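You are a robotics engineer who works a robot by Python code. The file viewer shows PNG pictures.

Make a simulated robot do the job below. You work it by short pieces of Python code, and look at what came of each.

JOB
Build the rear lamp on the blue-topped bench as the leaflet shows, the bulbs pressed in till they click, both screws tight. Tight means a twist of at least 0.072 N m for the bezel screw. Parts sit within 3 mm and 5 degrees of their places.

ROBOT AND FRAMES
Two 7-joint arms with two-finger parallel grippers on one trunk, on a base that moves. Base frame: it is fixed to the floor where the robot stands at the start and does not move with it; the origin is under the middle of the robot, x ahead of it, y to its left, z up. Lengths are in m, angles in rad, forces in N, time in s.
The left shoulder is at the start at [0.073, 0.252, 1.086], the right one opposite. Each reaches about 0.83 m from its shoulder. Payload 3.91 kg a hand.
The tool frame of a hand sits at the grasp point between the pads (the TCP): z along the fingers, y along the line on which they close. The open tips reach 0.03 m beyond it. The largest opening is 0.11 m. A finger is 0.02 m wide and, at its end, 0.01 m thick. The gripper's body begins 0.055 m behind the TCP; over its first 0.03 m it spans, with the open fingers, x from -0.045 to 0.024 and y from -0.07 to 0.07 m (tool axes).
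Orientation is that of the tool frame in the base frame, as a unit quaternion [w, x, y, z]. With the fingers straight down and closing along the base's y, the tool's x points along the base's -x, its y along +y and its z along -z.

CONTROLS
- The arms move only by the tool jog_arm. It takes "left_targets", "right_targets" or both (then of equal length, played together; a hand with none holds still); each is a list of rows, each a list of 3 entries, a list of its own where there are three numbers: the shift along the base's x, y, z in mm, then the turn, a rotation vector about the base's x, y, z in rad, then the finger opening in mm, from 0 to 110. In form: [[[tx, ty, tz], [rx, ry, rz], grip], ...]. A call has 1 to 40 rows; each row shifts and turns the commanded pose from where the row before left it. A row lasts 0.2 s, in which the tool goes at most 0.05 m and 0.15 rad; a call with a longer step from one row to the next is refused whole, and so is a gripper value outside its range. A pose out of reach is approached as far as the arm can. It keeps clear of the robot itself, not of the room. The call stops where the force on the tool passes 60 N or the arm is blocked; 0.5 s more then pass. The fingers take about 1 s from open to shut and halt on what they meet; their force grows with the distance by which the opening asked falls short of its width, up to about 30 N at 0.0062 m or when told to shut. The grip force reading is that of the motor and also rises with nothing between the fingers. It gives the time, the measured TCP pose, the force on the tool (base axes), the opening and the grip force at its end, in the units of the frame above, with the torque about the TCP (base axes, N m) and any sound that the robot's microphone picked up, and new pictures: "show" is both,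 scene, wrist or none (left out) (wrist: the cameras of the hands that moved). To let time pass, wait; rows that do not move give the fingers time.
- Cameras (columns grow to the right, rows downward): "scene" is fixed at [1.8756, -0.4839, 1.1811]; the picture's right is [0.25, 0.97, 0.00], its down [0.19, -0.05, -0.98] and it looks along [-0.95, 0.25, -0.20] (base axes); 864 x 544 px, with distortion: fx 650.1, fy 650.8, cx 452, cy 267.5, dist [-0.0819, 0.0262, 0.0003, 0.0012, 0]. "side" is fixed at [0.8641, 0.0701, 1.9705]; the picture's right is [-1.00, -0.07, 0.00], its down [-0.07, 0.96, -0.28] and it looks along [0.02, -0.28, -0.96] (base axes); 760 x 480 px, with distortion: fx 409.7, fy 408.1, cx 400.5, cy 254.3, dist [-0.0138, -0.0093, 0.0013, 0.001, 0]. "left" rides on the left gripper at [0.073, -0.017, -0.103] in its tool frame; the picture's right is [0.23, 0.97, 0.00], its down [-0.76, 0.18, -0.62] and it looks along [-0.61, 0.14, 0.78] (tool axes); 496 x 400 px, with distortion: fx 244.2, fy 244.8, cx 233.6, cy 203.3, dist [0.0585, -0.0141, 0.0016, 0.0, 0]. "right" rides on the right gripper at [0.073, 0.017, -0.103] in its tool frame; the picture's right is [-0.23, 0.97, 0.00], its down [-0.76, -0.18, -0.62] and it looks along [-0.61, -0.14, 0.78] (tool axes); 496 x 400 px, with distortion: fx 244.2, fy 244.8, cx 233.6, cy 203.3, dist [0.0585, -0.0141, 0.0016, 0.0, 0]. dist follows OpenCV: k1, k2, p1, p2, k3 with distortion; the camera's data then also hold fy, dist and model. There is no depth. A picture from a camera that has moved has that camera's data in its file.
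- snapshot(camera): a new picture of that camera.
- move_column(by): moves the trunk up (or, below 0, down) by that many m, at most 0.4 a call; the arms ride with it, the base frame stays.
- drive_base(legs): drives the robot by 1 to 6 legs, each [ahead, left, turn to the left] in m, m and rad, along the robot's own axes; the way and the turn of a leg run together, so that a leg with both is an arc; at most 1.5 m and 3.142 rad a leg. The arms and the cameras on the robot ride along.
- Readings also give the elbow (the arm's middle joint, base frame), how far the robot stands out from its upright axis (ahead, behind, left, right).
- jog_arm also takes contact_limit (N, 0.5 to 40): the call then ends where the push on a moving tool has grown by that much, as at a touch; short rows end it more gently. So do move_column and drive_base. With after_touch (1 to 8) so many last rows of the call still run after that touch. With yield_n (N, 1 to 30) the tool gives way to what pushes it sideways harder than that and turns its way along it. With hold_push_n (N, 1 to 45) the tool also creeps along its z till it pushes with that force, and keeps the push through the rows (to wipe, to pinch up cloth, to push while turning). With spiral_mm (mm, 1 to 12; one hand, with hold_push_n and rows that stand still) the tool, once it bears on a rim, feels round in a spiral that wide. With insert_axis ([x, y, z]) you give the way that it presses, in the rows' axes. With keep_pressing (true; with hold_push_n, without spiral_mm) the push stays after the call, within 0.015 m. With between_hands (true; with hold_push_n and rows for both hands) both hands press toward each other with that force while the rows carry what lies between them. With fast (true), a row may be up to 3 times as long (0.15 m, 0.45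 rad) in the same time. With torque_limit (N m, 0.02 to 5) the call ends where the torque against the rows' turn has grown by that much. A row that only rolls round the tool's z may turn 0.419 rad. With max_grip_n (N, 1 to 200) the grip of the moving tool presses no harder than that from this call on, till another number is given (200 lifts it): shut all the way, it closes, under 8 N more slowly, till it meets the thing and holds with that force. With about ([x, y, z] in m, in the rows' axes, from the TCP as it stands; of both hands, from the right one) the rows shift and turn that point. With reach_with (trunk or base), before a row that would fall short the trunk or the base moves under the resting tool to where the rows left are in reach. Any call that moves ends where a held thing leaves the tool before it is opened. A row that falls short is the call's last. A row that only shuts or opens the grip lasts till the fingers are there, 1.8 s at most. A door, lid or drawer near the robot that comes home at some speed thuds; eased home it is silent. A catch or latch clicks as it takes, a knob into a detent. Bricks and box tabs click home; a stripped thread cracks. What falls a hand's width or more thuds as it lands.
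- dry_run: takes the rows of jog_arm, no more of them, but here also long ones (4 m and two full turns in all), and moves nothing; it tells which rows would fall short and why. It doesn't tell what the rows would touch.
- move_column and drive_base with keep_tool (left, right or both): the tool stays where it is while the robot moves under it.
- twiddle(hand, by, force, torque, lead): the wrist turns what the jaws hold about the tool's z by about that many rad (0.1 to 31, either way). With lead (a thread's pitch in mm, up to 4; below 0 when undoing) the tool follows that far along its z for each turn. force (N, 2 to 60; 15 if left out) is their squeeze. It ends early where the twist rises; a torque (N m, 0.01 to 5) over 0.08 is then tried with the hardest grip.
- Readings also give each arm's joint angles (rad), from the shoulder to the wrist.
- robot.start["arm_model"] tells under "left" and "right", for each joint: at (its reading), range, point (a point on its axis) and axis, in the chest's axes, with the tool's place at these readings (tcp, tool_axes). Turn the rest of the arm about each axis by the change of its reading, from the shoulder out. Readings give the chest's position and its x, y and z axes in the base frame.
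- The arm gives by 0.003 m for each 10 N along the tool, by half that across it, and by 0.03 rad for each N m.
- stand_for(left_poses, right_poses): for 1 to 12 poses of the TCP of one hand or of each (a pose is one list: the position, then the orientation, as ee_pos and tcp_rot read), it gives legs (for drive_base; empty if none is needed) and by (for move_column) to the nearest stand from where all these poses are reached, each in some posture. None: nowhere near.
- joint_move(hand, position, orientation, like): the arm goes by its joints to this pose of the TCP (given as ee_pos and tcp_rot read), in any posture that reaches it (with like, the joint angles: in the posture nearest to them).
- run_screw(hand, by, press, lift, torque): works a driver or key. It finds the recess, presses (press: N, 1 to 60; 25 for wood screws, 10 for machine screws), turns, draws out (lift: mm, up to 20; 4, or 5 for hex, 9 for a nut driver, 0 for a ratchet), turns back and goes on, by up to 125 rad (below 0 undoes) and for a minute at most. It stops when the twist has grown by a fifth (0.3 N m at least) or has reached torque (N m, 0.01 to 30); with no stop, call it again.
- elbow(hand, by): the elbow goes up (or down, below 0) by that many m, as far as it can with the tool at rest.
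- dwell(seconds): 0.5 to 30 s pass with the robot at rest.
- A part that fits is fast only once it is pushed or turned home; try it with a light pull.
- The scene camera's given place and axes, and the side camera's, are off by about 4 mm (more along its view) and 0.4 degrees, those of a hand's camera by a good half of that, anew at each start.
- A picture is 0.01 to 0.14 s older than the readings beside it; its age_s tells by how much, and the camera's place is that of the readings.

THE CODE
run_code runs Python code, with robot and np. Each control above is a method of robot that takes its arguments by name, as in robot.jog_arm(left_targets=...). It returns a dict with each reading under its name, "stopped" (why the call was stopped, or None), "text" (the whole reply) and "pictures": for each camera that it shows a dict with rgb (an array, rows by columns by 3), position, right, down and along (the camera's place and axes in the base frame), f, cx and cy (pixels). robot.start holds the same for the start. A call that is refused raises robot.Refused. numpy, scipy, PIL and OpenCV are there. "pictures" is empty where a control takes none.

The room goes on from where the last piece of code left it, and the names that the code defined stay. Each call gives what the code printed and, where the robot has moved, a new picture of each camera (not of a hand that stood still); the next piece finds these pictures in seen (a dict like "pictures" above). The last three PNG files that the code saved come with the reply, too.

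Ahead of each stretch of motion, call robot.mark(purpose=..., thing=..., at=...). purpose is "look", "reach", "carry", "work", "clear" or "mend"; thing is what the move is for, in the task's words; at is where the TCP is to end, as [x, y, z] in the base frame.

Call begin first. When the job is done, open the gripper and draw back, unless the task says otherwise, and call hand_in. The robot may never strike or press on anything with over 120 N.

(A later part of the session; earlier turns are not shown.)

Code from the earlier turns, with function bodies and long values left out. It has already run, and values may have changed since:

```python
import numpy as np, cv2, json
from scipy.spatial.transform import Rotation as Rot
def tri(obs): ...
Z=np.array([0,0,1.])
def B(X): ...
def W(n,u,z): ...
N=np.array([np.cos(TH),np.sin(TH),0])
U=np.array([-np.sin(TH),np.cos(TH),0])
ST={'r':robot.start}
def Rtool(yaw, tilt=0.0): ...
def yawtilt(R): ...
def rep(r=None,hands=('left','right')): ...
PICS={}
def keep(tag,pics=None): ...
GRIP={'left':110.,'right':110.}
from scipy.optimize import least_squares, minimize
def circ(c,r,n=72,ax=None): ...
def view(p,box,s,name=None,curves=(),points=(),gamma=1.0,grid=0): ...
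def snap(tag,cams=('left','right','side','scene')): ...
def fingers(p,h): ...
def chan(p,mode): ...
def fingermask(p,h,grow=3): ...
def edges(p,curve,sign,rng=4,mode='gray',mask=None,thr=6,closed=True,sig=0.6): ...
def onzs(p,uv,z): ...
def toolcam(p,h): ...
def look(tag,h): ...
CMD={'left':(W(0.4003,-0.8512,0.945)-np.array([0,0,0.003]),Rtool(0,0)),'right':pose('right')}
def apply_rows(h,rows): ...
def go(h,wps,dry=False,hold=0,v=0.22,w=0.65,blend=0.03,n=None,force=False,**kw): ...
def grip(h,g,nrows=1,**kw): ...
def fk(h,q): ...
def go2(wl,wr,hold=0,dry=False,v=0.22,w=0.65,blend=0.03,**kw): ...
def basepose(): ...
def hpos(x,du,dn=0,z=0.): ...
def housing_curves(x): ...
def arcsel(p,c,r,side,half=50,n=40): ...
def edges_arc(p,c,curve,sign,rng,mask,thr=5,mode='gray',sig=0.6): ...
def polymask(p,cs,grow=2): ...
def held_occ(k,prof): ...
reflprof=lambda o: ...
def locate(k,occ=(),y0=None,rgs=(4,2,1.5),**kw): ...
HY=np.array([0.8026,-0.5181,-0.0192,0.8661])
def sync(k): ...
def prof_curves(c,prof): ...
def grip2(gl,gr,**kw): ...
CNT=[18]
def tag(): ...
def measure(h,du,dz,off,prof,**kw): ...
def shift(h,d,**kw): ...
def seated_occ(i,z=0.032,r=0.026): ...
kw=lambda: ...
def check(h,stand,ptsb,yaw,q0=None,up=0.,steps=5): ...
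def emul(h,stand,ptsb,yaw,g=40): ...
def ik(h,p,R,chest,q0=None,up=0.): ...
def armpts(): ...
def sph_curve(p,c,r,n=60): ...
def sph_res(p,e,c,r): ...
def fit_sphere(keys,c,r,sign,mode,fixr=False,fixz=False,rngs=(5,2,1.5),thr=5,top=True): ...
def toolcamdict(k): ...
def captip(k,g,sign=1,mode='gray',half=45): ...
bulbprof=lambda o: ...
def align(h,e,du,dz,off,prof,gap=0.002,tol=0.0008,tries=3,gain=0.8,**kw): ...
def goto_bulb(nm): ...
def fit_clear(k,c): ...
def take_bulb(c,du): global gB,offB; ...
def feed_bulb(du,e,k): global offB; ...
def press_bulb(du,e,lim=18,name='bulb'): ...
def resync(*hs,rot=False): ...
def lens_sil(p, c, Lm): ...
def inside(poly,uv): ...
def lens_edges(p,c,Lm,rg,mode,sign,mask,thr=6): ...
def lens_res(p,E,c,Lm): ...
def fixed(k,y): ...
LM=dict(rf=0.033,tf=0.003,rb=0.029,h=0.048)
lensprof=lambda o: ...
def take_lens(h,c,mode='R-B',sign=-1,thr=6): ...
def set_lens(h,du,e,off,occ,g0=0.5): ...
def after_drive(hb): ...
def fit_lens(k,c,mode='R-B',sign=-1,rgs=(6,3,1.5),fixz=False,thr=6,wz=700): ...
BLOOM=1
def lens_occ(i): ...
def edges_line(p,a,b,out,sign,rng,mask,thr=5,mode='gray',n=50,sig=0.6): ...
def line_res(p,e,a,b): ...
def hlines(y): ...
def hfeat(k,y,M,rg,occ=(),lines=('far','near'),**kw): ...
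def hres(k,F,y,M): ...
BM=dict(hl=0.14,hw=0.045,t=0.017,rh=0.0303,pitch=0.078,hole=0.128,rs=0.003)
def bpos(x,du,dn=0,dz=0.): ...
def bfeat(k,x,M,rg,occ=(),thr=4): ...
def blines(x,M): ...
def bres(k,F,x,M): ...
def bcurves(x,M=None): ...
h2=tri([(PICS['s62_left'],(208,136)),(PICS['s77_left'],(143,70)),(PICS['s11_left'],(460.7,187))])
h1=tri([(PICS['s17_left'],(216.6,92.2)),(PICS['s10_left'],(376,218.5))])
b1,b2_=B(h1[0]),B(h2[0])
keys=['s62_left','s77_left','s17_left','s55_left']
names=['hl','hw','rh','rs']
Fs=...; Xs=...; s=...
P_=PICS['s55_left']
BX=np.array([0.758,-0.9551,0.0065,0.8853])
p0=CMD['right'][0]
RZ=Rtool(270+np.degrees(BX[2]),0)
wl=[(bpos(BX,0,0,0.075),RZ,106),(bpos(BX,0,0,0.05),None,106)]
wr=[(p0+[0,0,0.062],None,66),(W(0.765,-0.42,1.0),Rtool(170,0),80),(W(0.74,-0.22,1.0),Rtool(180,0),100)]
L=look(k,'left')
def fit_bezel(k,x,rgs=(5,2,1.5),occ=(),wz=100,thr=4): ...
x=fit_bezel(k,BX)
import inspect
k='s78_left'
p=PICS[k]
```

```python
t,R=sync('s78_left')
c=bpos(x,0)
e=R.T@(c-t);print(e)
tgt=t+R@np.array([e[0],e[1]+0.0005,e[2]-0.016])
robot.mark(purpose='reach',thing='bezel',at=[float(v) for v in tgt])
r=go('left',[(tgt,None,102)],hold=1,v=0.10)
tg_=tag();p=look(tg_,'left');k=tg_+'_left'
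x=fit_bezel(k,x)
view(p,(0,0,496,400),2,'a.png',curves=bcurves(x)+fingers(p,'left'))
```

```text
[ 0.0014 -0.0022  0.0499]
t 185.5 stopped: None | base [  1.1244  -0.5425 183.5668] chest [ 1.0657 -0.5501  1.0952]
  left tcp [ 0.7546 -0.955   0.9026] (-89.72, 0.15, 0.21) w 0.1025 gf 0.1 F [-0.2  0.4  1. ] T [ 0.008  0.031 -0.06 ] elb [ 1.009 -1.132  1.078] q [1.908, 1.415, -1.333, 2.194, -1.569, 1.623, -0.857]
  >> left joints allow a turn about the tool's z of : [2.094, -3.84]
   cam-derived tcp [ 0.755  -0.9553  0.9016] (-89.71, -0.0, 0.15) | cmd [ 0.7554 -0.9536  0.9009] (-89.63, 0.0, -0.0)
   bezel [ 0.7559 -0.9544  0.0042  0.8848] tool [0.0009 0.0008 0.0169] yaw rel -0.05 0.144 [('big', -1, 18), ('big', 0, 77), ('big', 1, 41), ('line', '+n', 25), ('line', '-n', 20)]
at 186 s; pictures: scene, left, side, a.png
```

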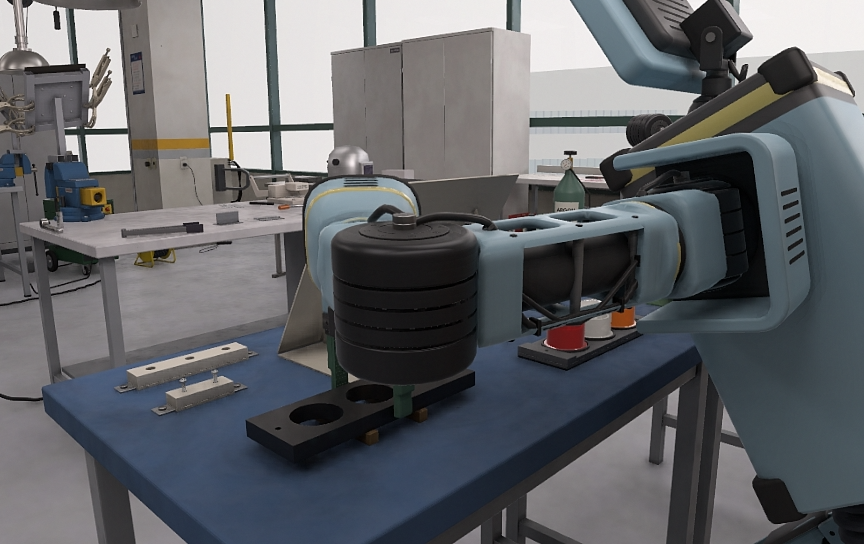

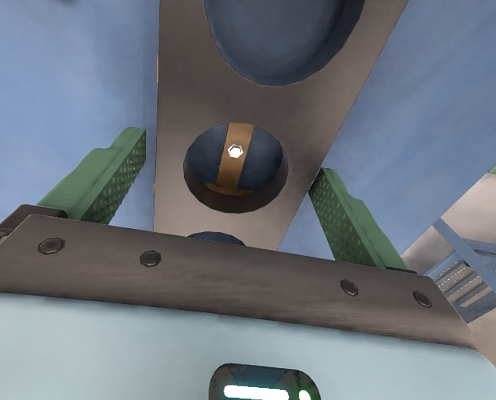

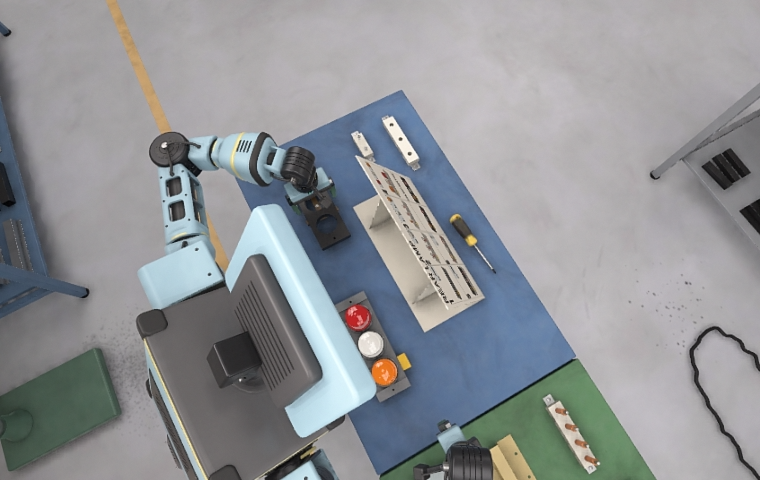

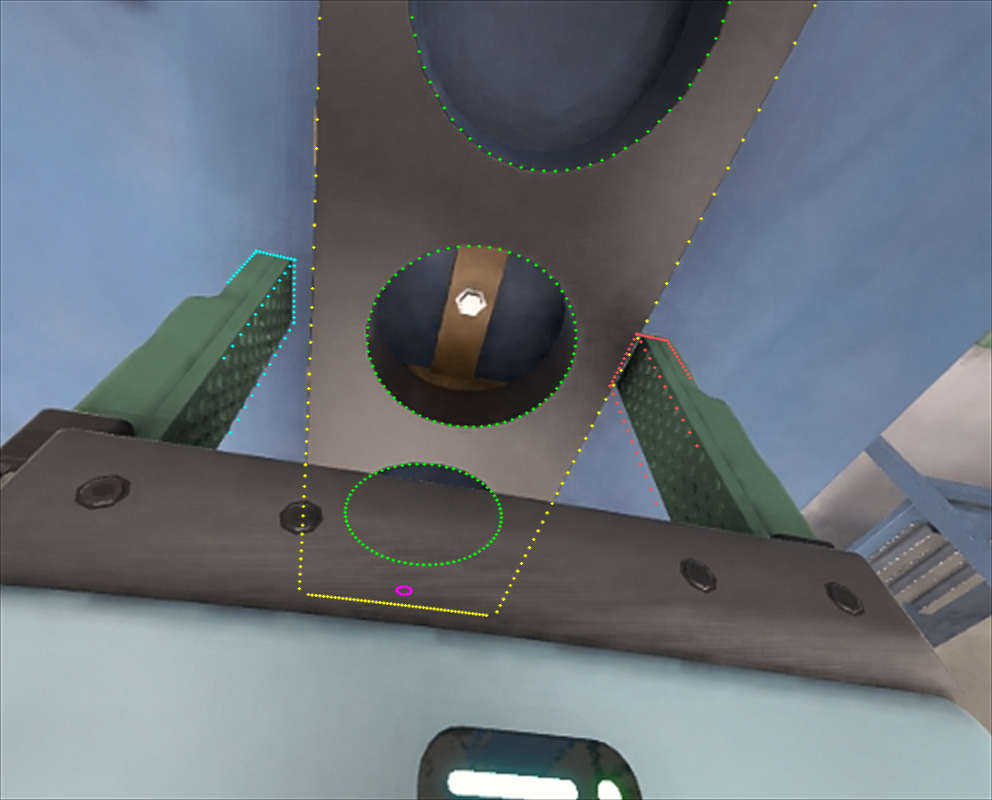

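```python
r=grip('left',70,max_grip_n=30)
tg_=tag();p=look(tg_,'left');k=tg_+'_left'
x=fit_bezel(k,x)
view(p,(0,0,496,400),2,'a.png',curves=bcurves(x)+fingers(p,'left'))
```

```text
t 186.1 stopped: None | base [  1.1244  -0.5425 183.5668] chest [ 1.0657 -0.5501  1.0952]
  left tcp [ 0.7546 -0.955   0.9029] (-89.72, 0.15, 0.21) w 0.0895 gf 29.7 F [-0.6 -0.4  1. ] T [ 0.001 -0.036  0.04 ] elb [ 1.009 -1.132  1.078] q [1.908, 1.415, -1.333, 2.192, -1.569, 1.625, -0.857]
  >> left_mean force : [0.26, 0.0, 0.44]
  >> right_mean force : [-0.21, 0.2, 0.01]
  >> left joints allow a turn about the tool's z of : [2.094, -3.84]
   cam-derived tcp [ 0.7549 -0.9552  0.9019] (-89.71, 0.0, 0.16) | cmd [ 0.7554 -0.9536  0.9009] (-89.63, 0.0, -0.0)
   bezel [ 0.7549 -0.9545  0.0059  0.8848] tool [ 0.0008 -0.0001  0.0171] yaw rel 0.05 0.157 [('big', -1, 19), ('big', 0, 77), ('big', 1, 41), ('line', '+n', 21), ('line', '-n', 18)]
at 186 s; pictures: scene, left, side, a.png
```

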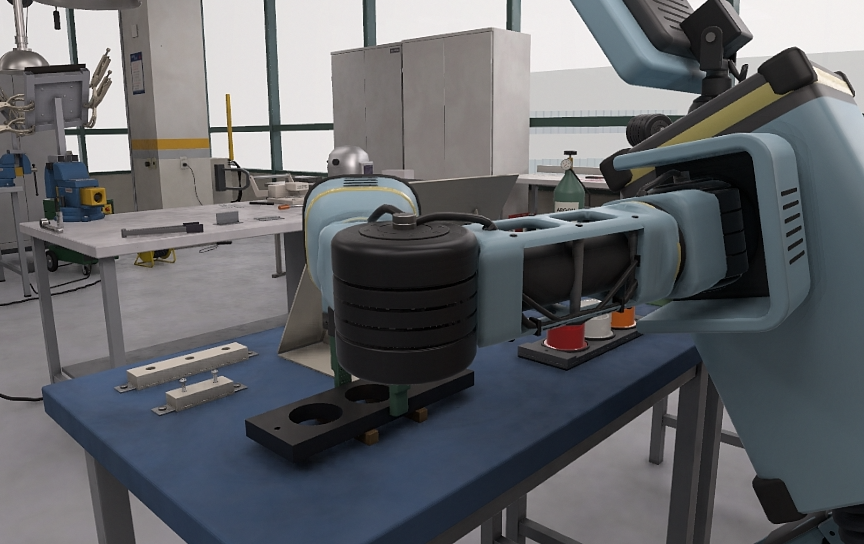

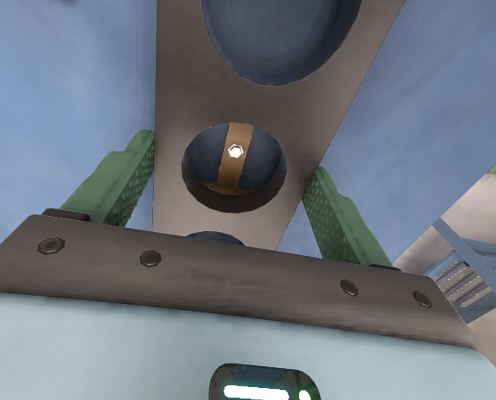

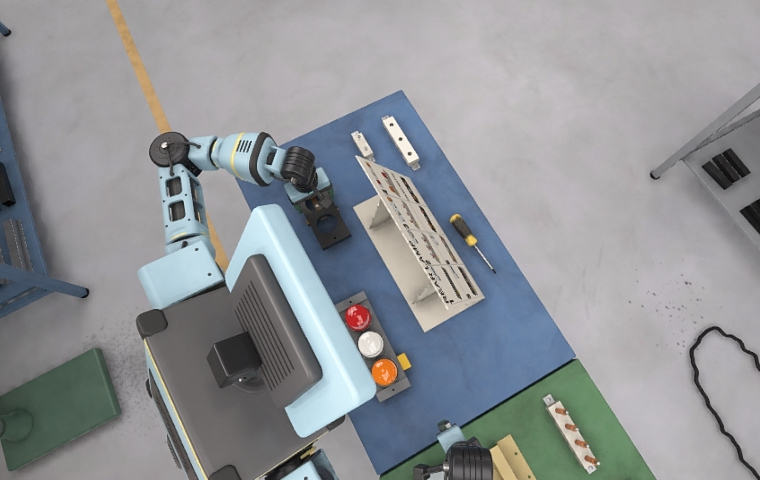

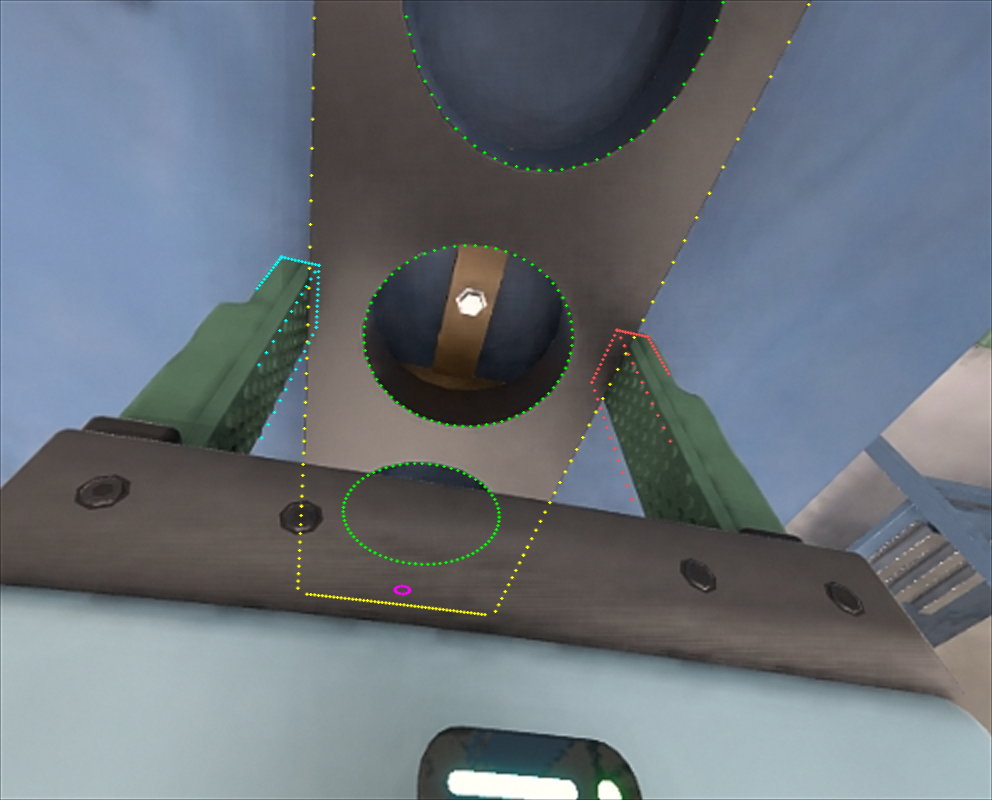

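```python
t,R=toolcam(PICS[k],'left');OFFB=R.T@(bpos(x,0)-t);YREL=(np.degrees(x[2])-(yawtilt(R)[0]+90));print(OFFB,YREL)
KB=k;XB=x.copy()
yaw=270+np.degrees(HY[2])-YREL
Rb=Rtool(yaw,0)
top=hpos(HY,0,0,0.950)
tg=top-Rb@OFFB;print(B(tg),yaw)
p0=CMD['left'][0]
wps=[(W(0.757,-0.953,0.945),None,None),(W(0.775,-0.89,0.978),None,None),(W(0.80,-0.62,0.978),Rb,None),(tg,Rb,None)]
go('left',wps,dry=True,hold=3,v=0.2)
q0=np.array(ST['r']['left_joint angles'])
print(check('left',basepose(),[B(p0),(0.757,-0.953,0.945),(0.775,-0.89,0.978),(0.80,-0.62,0.978),B(tg),B(tg)-[0,0,0.065]],yaw,q0,steps=2).round(3))
```

```text
[ 0.0008 -0.0001  0.0171] 0.05083852709885328
[ 0.8027 -0.5189  0.9671] 268.84908250625
DRY 17 every row is in reach
[[ 0.755 -0.954  0.901  0.     0.067  0.348  2.188  1.574 -0.894]
 [ 0.756 -0.953  0.923  0.     0.065  0.348  2.187  1.6   -0.893]
 [ 0.757 -0.953  0.945  0.     0.065  0.349  2.182  1.625 -0.894]
 [ 0.766 -0.922  0.962  0.     0.066  0.331  2.249  1.642 -0.778]
 [ 0.775 -0.89   0.978  0.     0.073  0.316  2.303  1.657 -0.659]
 [ 0.788 -0.755  0.978  0.     0.085  0.294  2.382  1.651 -0.153]
 [ 0.8   -0.62   0.978  0.     0.072  0.331  2.25   1.66   0.204]
 [ 0.801 -0.569  0.973  0.     0.052  0.359  2.148  1.659  0.266]
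 [ 0.803 -0.519  0.967  0.     0.044  0.391  2.023  1.656  0.297]
 [ 0.803 -0.519  0.935  0.     0.042  0.386  2.041  1.616  0.302]
 [ 0.803 -0.519  0.902  0.     0.045  0.385  2.048  1.576  0.304]]
at 186 s; pictures: scene, side
```

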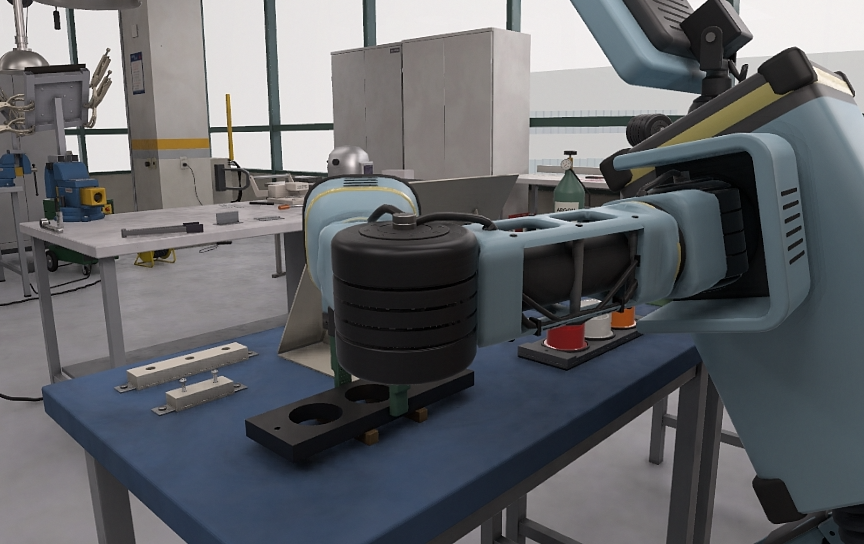

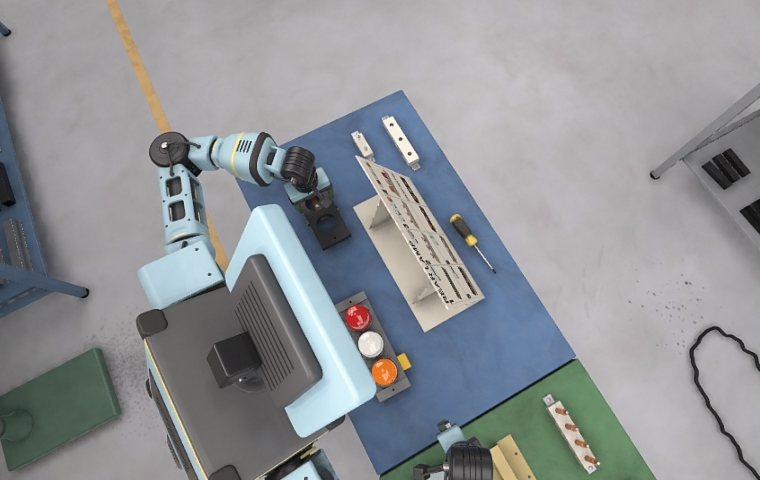

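```python
robot.mark(purpose='carry',thing='bezel',at=[float(v) for v in hpos(HY,0,0,0.905)])
r=go('left',wps,hold=4,v=0.19)
tg_=tag();p=look(tg_,'left');k=tg_+'_left'
t,R=toolcam(p,'left')
c=B(t+R@OFFB);x=np.array([c[0],c[1],np.radians(yawtilt(R)[0]+90+YREL),c[2]])
view(p,(0,0,496,400),2,'a.png',curves=bcurves(x)+[np.concatenate([circ(hpos(HY,i*0.078,0,HY[3]+0.048),0.029) for i in(-1,0,1)])])
view(p,(0,0,496,400),2,'b.png')
```

```text
t 190.0 stopped: None | base [  1.1244  -0.5425 183.5668] chest [ 1.0662 -0.5488  1.0966]
  left tcp [ 0.8023 -0.5203  0.9664] (-91.1, -0.06, 0.1) w 0.0895 gf 29.9 F [ 0.7 -0.1 -1.8] T [ 0.001 -0.036  0.   ] elb [ 0.732 -0.817  1.115] q [2.182, 0.066, -1.405, 2.016, -1.428, 1.691, 0.307]
  >> left_mean force : [0.13, 0.45, -1.59]
  >> right_mean force : [-0.07, 0.23, -0.15]
  >> left joints allow a turn about the tool's z of : [3.316, -2.967]
   cam-derived tcp [ 0.8038 -0.5191  0.9668] (-91.03, -0.11, 0.28) | cmd [ 0.8027 -0.5189  0.9671] (-91.15, 0.0, 0.0)
at 190 s; pictures: scene, left, side, a.png, b.png
```

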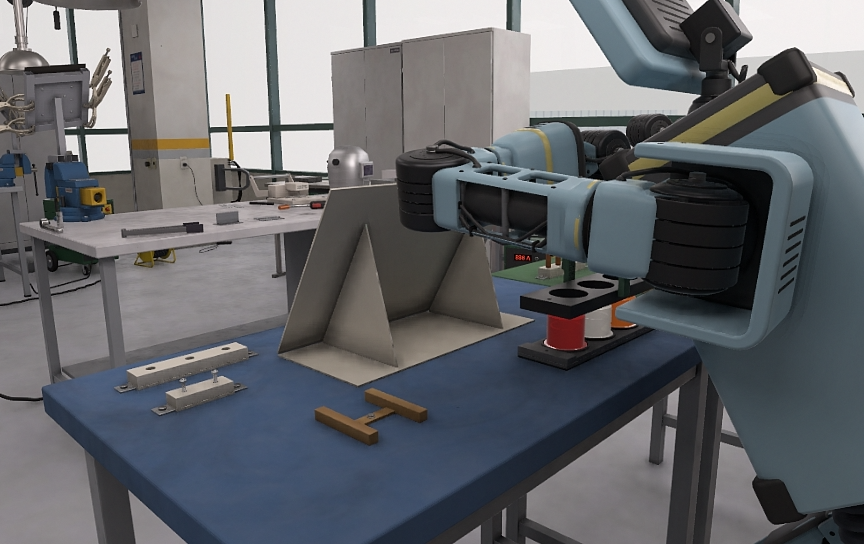

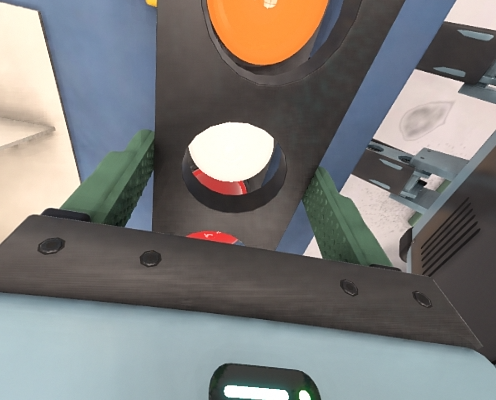

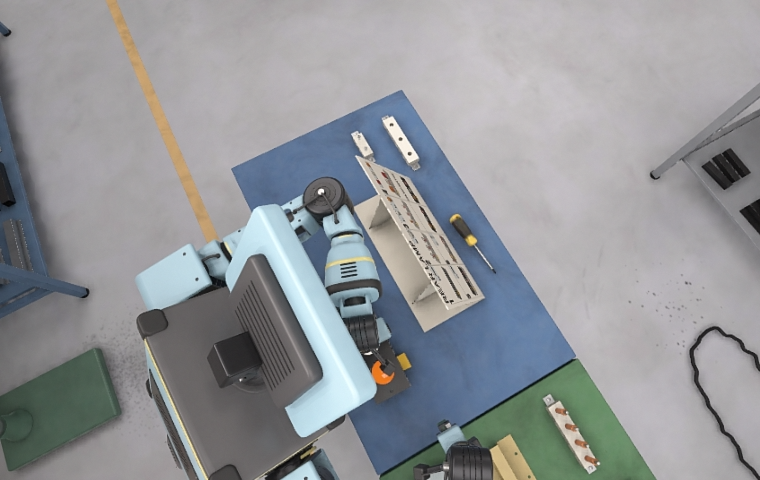

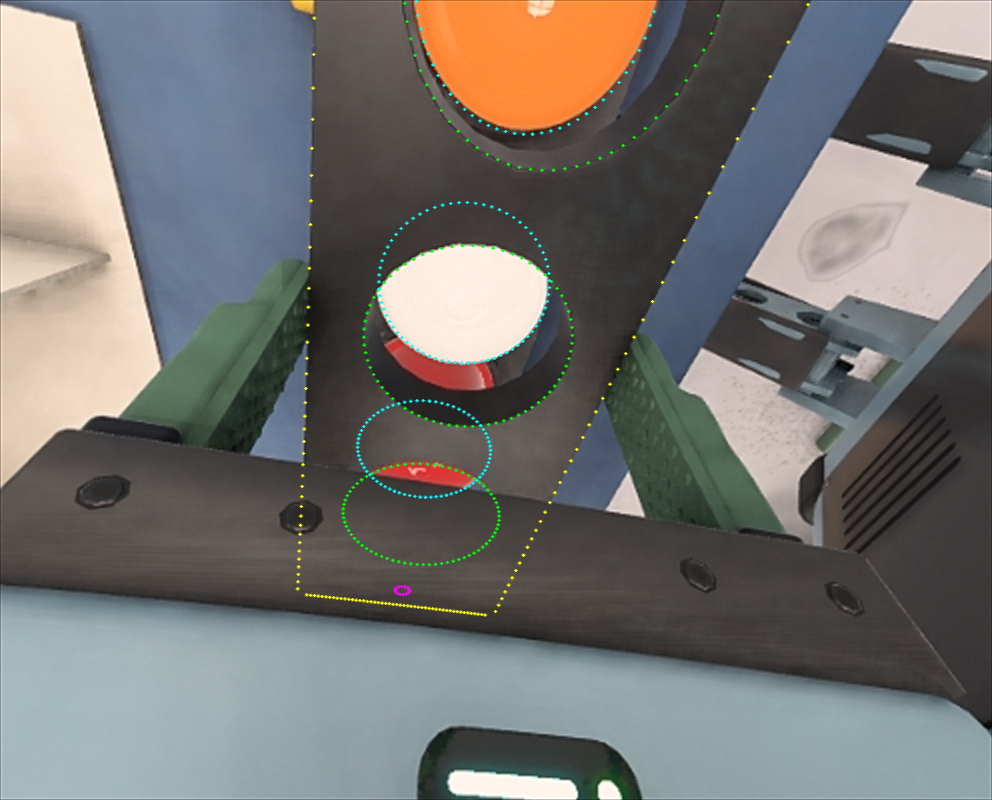

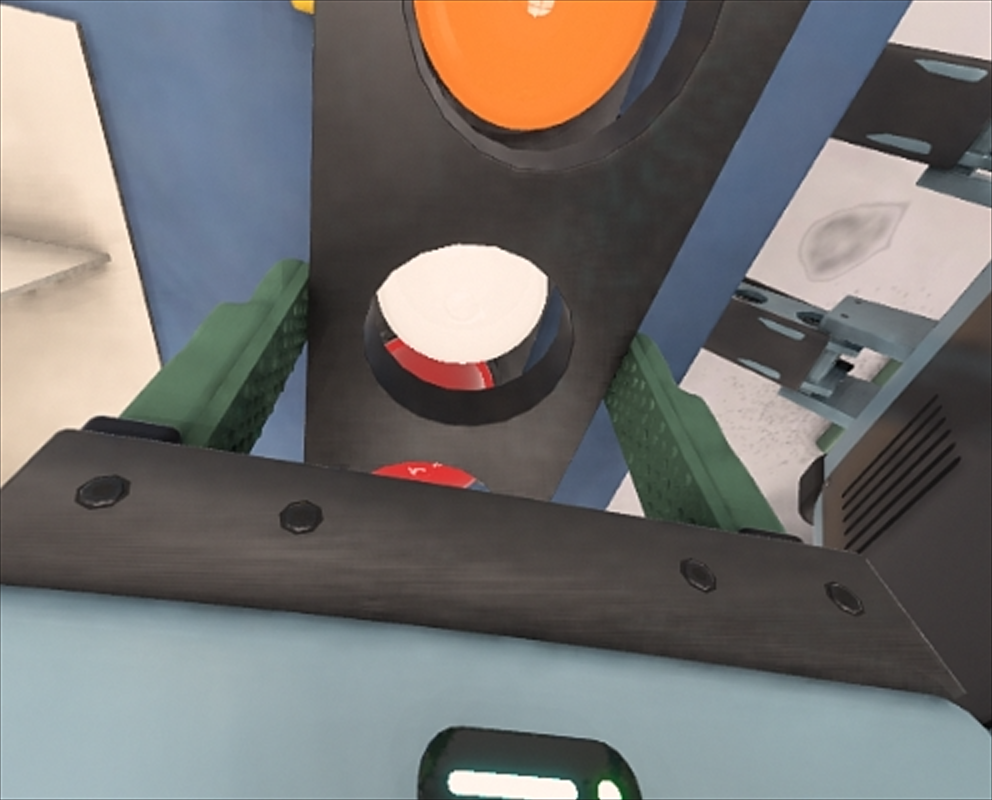

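```python
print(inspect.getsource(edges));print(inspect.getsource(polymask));print(LM,BLOOM)
def lensfit2(k,y0,x,zw=100,show=None):
    p=PICS[k];y=np.array(y0,float);dr=0
    win=np.zeros((400,496),bool)
    for i in(0,1):
        a=polymask(p,[circ(bpos(x,i*0.078),BM['rh']-0.002)]);b=polymask(p,[circ(bpos(x,i*0.078,0,-0.018),BM['rh']-0.0015)])
        win|=cv2.erode((a&b).astype(np.uint8),np.ones((7,7),np.uint8))>0
    for rg in(5,2.5,1.5):
        E=[edges(p,circ(hpos(y,i*0.078,0,y[3]+0.048),0.029,120),-1,rg,m_,~win,8) for i,m_ in((0,'G'),(1,'R'))]
        f=lambda v:np.r_[np.concatenate([(np.linalg.norm(onzs(p,e,v[3]+0.048)[:,:2]-hpos(v,i*0.078)[:2],axis=1)-0.029-v[4+i])*1000 for i,e in zip((0,1),E)]),(v[3]-y0[3])*zw,v[4:]*1000*2]
        s=least_squares(f,np.r_[y,0,0],loss='soft_l1',f_scale=0.2,x_scale=1e-3);y=s.x[:4]
    print('lenses',s.x,[len(e) for e in E],np.median(np.abs(s.fun)).round(3),'\n lens - bezel: dn,du mm',((y[:2]-x[:2])*1000).round(2),'dyaw deg',np.degrees(y[2]-x[2]).round(2),'bezel bottom over lens rim',((x[3]-0.018-y[3]-0.048)*1000).round(1))
    if show: view(p,(150,0,400,240),4,show,curves=[np.concatenate([circ(hpos(y,i*0.078,0,y[3]+0.048),0.029) for i in(-1,0,1)]),np.concatenate([onzs(p,e,y[3]+0.048) for e in E]),np.concatenate([circ(bpos(x,i*0.078,0,-0.018),BM['rh']) for i in(-1,0,1)])])
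    return y
y=lensfit2(k,HY,x,show='a.png')
y=lensfit2(k,HY,x,zw=3000)
```

```text
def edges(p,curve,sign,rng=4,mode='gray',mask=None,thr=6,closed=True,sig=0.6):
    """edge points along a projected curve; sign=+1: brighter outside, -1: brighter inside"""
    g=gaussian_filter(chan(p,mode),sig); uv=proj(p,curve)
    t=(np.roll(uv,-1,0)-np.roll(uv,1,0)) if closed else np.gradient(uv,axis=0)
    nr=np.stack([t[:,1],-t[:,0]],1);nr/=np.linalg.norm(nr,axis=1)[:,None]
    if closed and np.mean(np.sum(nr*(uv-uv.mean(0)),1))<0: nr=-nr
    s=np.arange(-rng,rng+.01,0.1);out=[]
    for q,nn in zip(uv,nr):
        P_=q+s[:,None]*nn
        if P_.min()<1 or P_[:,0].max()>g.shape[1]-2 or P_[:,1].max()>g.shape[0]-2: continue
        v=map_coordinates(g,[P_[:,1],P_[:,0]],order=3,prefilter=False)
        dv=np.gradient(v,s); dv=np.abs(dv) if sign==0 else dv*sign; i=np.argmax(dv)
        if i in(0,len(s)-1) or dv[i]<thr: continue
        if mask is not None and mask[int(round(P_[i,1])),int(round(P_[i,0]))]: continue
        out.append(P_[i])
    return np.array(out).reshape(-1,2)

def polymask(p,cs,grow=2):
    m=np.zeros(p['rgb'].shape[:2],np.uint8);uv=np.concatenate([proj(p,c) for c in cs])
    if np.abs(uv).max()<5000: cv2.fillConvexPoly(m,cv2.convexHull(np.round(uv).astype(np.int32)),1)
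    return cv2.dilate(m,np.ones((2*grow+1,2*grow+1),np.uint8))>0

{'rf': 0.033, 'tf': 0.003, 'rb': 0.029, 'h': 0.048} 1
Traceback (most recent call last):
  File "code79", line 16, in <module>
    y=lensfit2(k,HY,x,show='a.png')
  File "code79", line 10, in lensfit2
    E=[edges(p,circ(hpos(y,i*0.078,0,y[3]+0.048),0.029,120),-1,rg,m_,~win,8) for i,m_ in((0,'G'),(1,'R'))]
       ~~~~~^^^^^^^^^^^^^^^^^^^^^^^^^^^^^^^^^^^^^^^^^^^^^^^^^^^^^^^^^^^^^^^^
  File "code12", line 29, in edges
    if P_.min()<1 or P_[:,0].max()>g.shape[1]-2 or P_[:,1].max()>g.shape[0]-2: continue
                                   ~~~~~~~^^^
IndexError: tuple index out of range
at 190 s; pictures: none, as the robot has not moved
```

```python
_chan=chan
def chan(p,mode):
    if mode in('R','G','B'): return p['rgb'][...,'RGB'.index(mode)].astype(float)
    return _chan(p,mode)
y=lensfit2(k,HY,x,show='a.png')
y=lensfit2(k,HY,x,zw=3000)
```

```text
lenses [ 0.8017 -0.517  -0.0203  0.8685 -0.0001 -0.0002] [56, 42] 0.052 
 lens - bezel: dn,du mm [-2.16  1.26] dyaw deg -0.18 bezel bottom over lens rim 15.2
lenses [ 0.8018 -0.5176 -0.0249  0.867   0.0003 -0.0004] [56, 45] 0.101 
 lens - bezel: dn,du mm [-2.04  0.71] dyaw deg -0.45 bezel bottom over lens rim 16.7
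at 190 s; pictures: a.png
```

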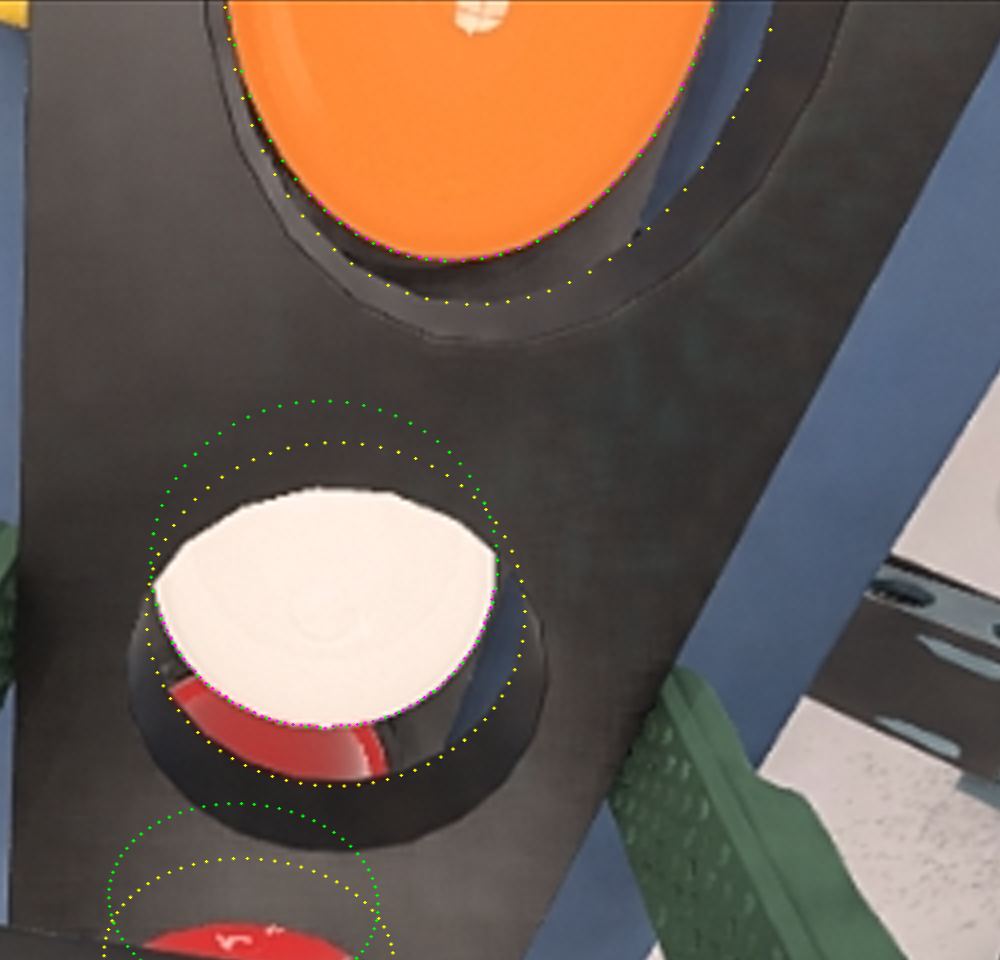

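```python
def heldbez(k):
    t,R=toolcam(PICS[k],'left');c=B(t+R@OFFB);return np.array([c[0],c[1],np.radians(yawtilt(R)[0]+90+YREL),c[2]])
Rn=Rot.from_euler('z',-0.15,degrees=True).as_matrix()@CMD['left'][1]
d=N*(-0.0017)+U*0.001+Z*(-0.0125)
r=go('left',[(CMD['left'][0]+d,Rn,None)],hold=2,n=3)
tg_=tag();p=look(tg_,'left');k=tg_+'_left'
x=heldbez(k);x2=fit_bezel(k,x,occ=[[circ(hpos(HY,i*0.078,0,HY[3]+0.048),0.029)] for i in ()])
y=lensfit2(k,y,x,show='a.png')
```

```text
t 191.1 stopped: None | base [  1.1244  -0.5425 183.5668] chest [ 1.0662 -0.5488  1.0966]
  left tcp [ 0.8018 -0.519   0.9548] (-91.1, -0.06, 0.1) w 0.0895 gf 30.3 F [ 0.1 -0.3 -1.7] T [-0.008  0.005  0.   ] elb [ 0.731 -0.817  1.109] q [2.164, 0.07, -1.428, 2.018, -1.454, 1.677, 0.304]
  >> left_mean force : [0.55, -0.13, -1.3]
  >> right_mean force : [0.25, 0.21, -0.39]
  >> left joints allow a turn about the tool's z of : [3.316, -2.967]
   cam-derived tcp [ 0.8006 -0.5192  0.9542] (-91.12, -0.25, 0.17) | cmd [ 0.801  -0.5179  0.9546] (-91.3, 0.0, 0.0)
   bezel [ 0.8006 -0.5181 -0.0197  0.9374] tool [ 0.001  -0.      0.0169] yaw rel -0.01 0.173 [('big', 0, 49), ('big', 1, 12), ('line', '+n', 19), ('line', '-n', 17)]
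lenses [ 0.8    -0.5172 -0.022   0.8671 -0.0001 -0.0001] [52, 42] 0.033 
 lens - bezel: dn,du mm [-0.58  1.18] dyaw deg -0.19 bezel bottom over lens rim 4.0
at 191 s; pictures: scene, left, side, a.png
```

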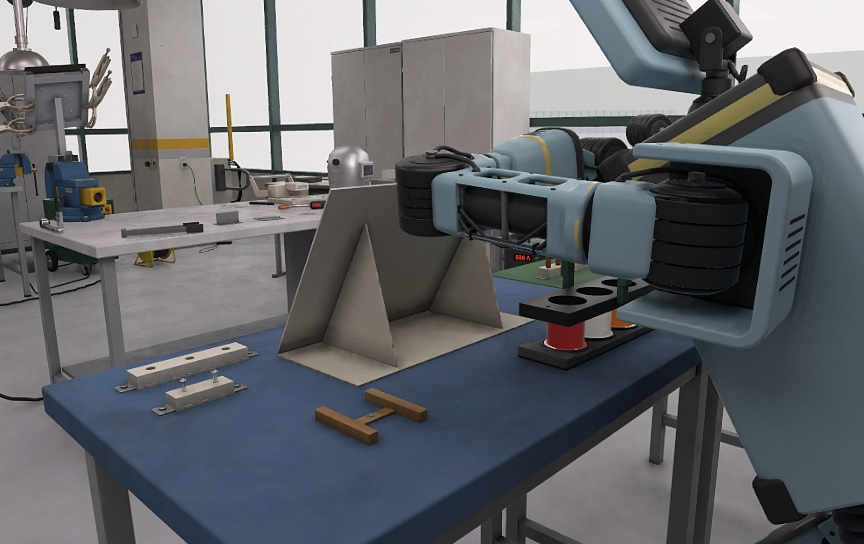

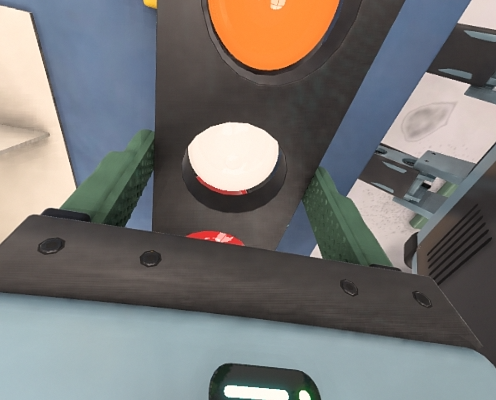

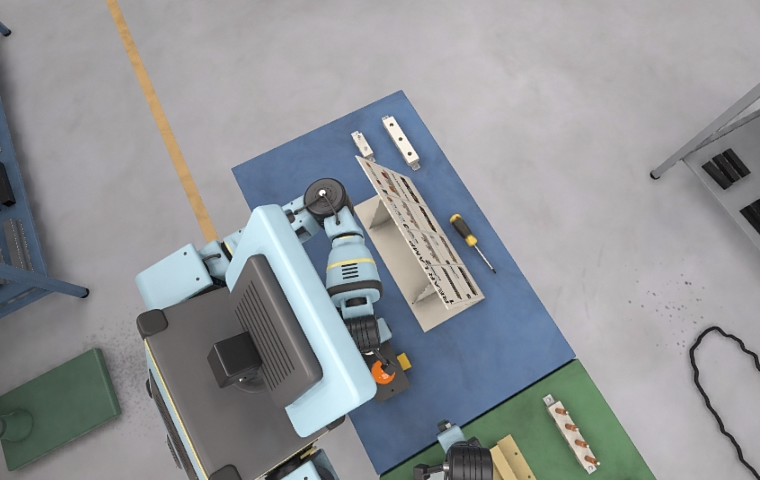

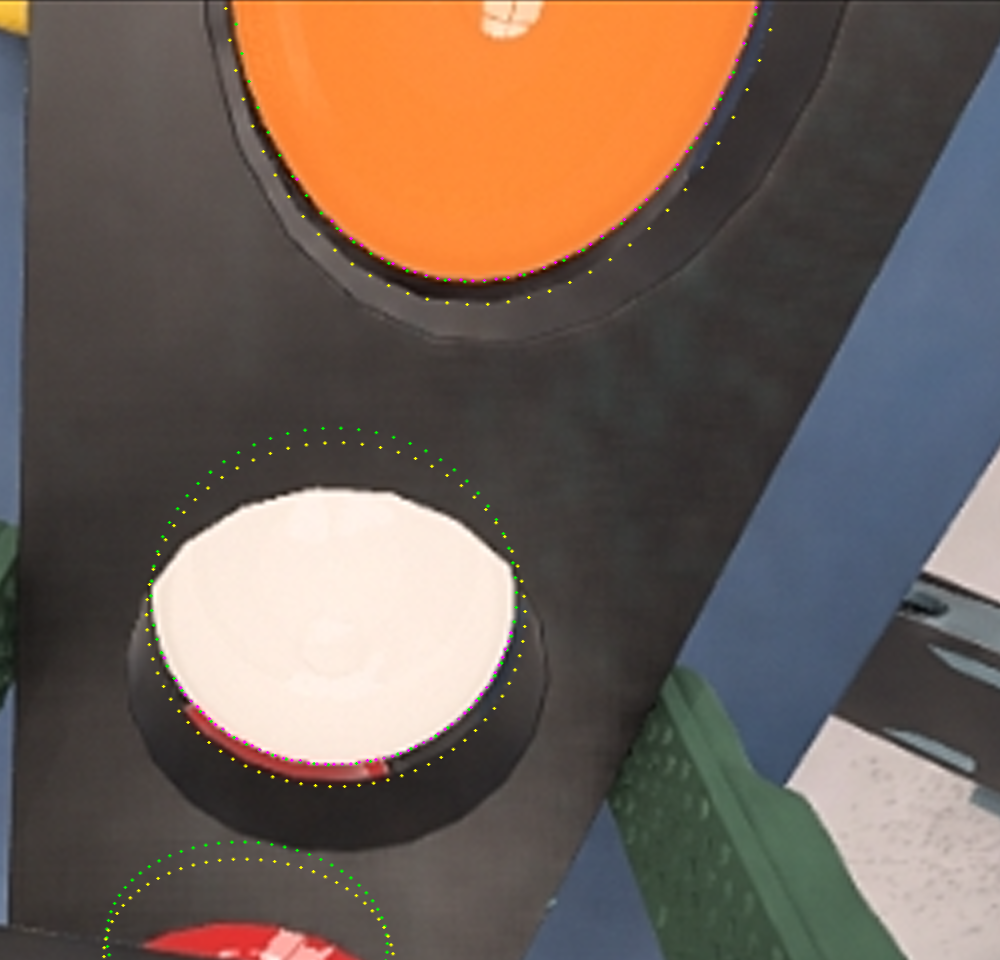

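```python
def rows_of(steps,g):
    return [[[float(v) for v in np.array(d)*1000],[0.,0.,float(a)],float(g)] for d,a in steps]
lat=N*(-0.0005)+U*0.001
st=[(lat/2-Z*0.0005,np.radians(-0.08))]*2+[(-Z*0.0012,0)]*6+[(-Z*0.004,0)]*8
rows=rows_of(st,GRIP['left'])
r=robot.jog_arm(left_targets=rows,contact_limit=4);apply_rows('left',rows);rep(r,('left',))
if r['stopped']: resync('left')
tg_=tag();p=look(tg_,'left');k=tg_+'_left'
x=heldbez(k)
view(p,(0,0,496,400),2,'a.png',curves=bcurves(x))
```

```text
t 193.0 stopped: stopped in row 7 (left hand): the force on the tool changed by as much as was asked; the commanded pose now lies on the row's line, as far along as the tool got | base [  1.1244  -0.5425 183.5668] chest [ 1.0663 -0.5489  1.0966]
  left tcp [ 0.8008 -0.5163  0.9519] (-91.1, -0.06, 0.1) w 0.0895 gf 30.1 F [ 0.1 -0.7 -1.6] T [-0.047  0.019  0.   ] elb [ 0.732 -0.815  1.107] q [2.159, 0.065, -1.433, 2.012, -1.461, 1.676, 0.302]
  >> left joints allow a turn about the tool's z of : [3.316, -2.967]
  >> stopped in row 7 (left hand) : the force on the tool changed by as much as was asked; the commanded pose now lies on the row's line, as far along as the tool got
   cam-derived tcp [ 0.8016 -0.517   0.9518] (-91.11, -0.07, 0.14) | cmd [ 0.8016 -0.517   0.9518] (-91.46, 0.0, 0.0)
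at 193 s; pictures: scene, left, side, a.png
```

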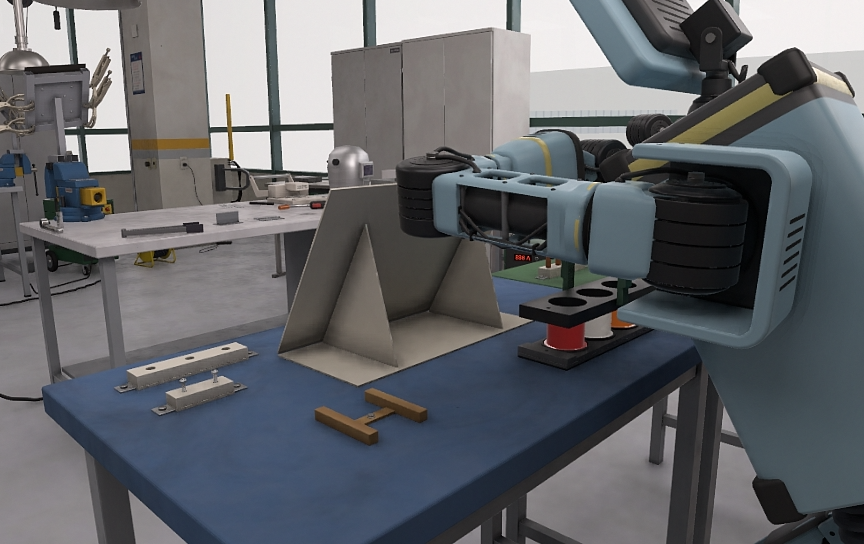

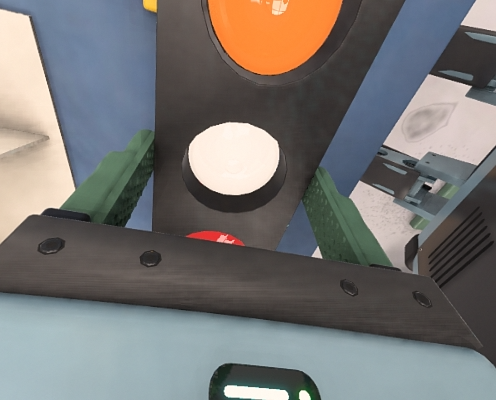

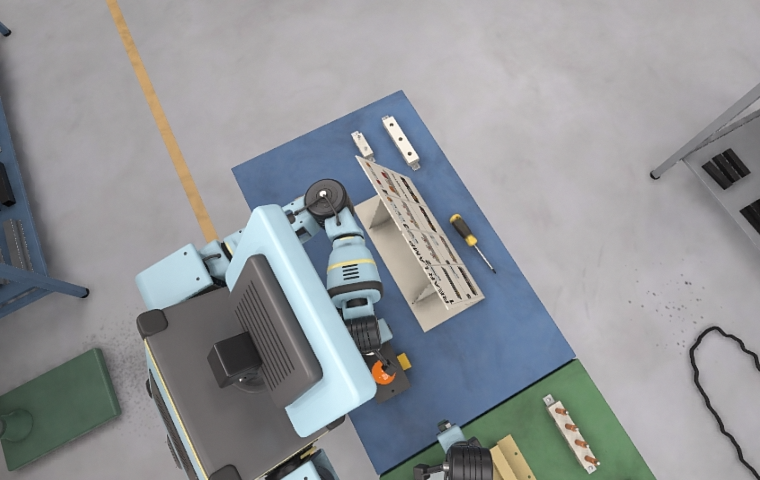

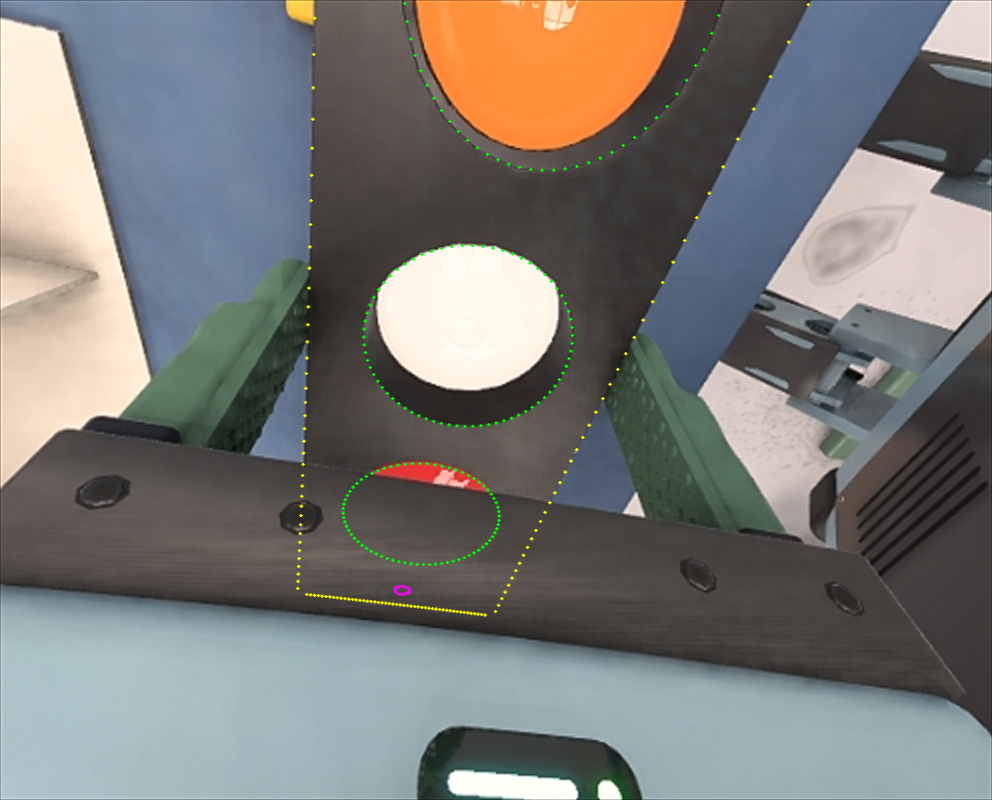

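```python
def lensfit3(k,y0,x,zw=100,show=None):
    p=PICS[k];y=np.array(y0,float)
    win=np.zeros((400,496),bool)
    for i in(0,1):
        a=polymask(p,[circ(bpos(x,i*0.078),BM['rh']-0.002)]);win|=cv2.erode(a.astype(np.uint8),np.ones((7,7),np.uint8))>0
    for rg in(5,2.5,1.5):
        E=[edges(p,circ(hpos(y,i*0.078,0,y[3]+0.048),0.029,120),-1,rg,m_,~win,8) for i,m_ in((0,'G'),(1,'R'))]
        f=lambda v:np.r_[np.concatenate([(np.linalg.norm(onzs(p,e,v[3]+0.048)[:,:2]-hpos(v,i*0.078)[:2],axis=1)-0.029-v[4+i])*1000 for i,e in zip((0,1),E)]),(v[3]-y0[3])*zw,v[4:]*1000*2]
        s=least_squares(f,np.r_[y,0,0],loss='soft_l1',f_scale=0.2,x_scale=1e-3);y=s.x[:4]
    print('lenses',s.x,[len(e) for e in E],np.median(np.abs(s.fun)).round(3),'\n lens - bezel: dn,du mm',((y[:2]-x[:2])*1000).round(2),'dyaw deg',np.degrees(y[2]-x[2]).round(2),'bezel top over lens rim',((x[3]-y[3]-0.048)*1000).round(1))
    if show: view(p,(150,0,400,240),4,show,curves=[np.concatenate([circ(hpos(y,i*0.078,0,y[3]+0.048),0.029) for i in(-1,0,1)]),np.concatenate([onzs(p,e,y[3]+0.048) for e in E]),np.concatenate([circ(bpos(x,i*0.078,0,-0.020),BM['rh']) for i in(-1,0,1)])])
    return y
y3=lensfit3(k,[0.801,-0.5175,-0.02,0.8665],x,show='a.png')
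view(p,(150,0,400,240),4,'b.png',gamma=0.6)
kp='s%d_left'%(CNT[0]-1)
view(PICS[kp],(150,0,400,240),4,'c.png',gamma=0.6)
```

```text
lenses [ 0.8016 -0.5165 -0.0221  0.8677 -0.0002 -0.0002] [62, 53] 0.067 
 lens - bezel: dn,du mm [ 0.03 -0.34] dyaw deg -0.21 bezel top over lens rim 19.0
at 193 s; pictures: a.png, b.png, c.png
```

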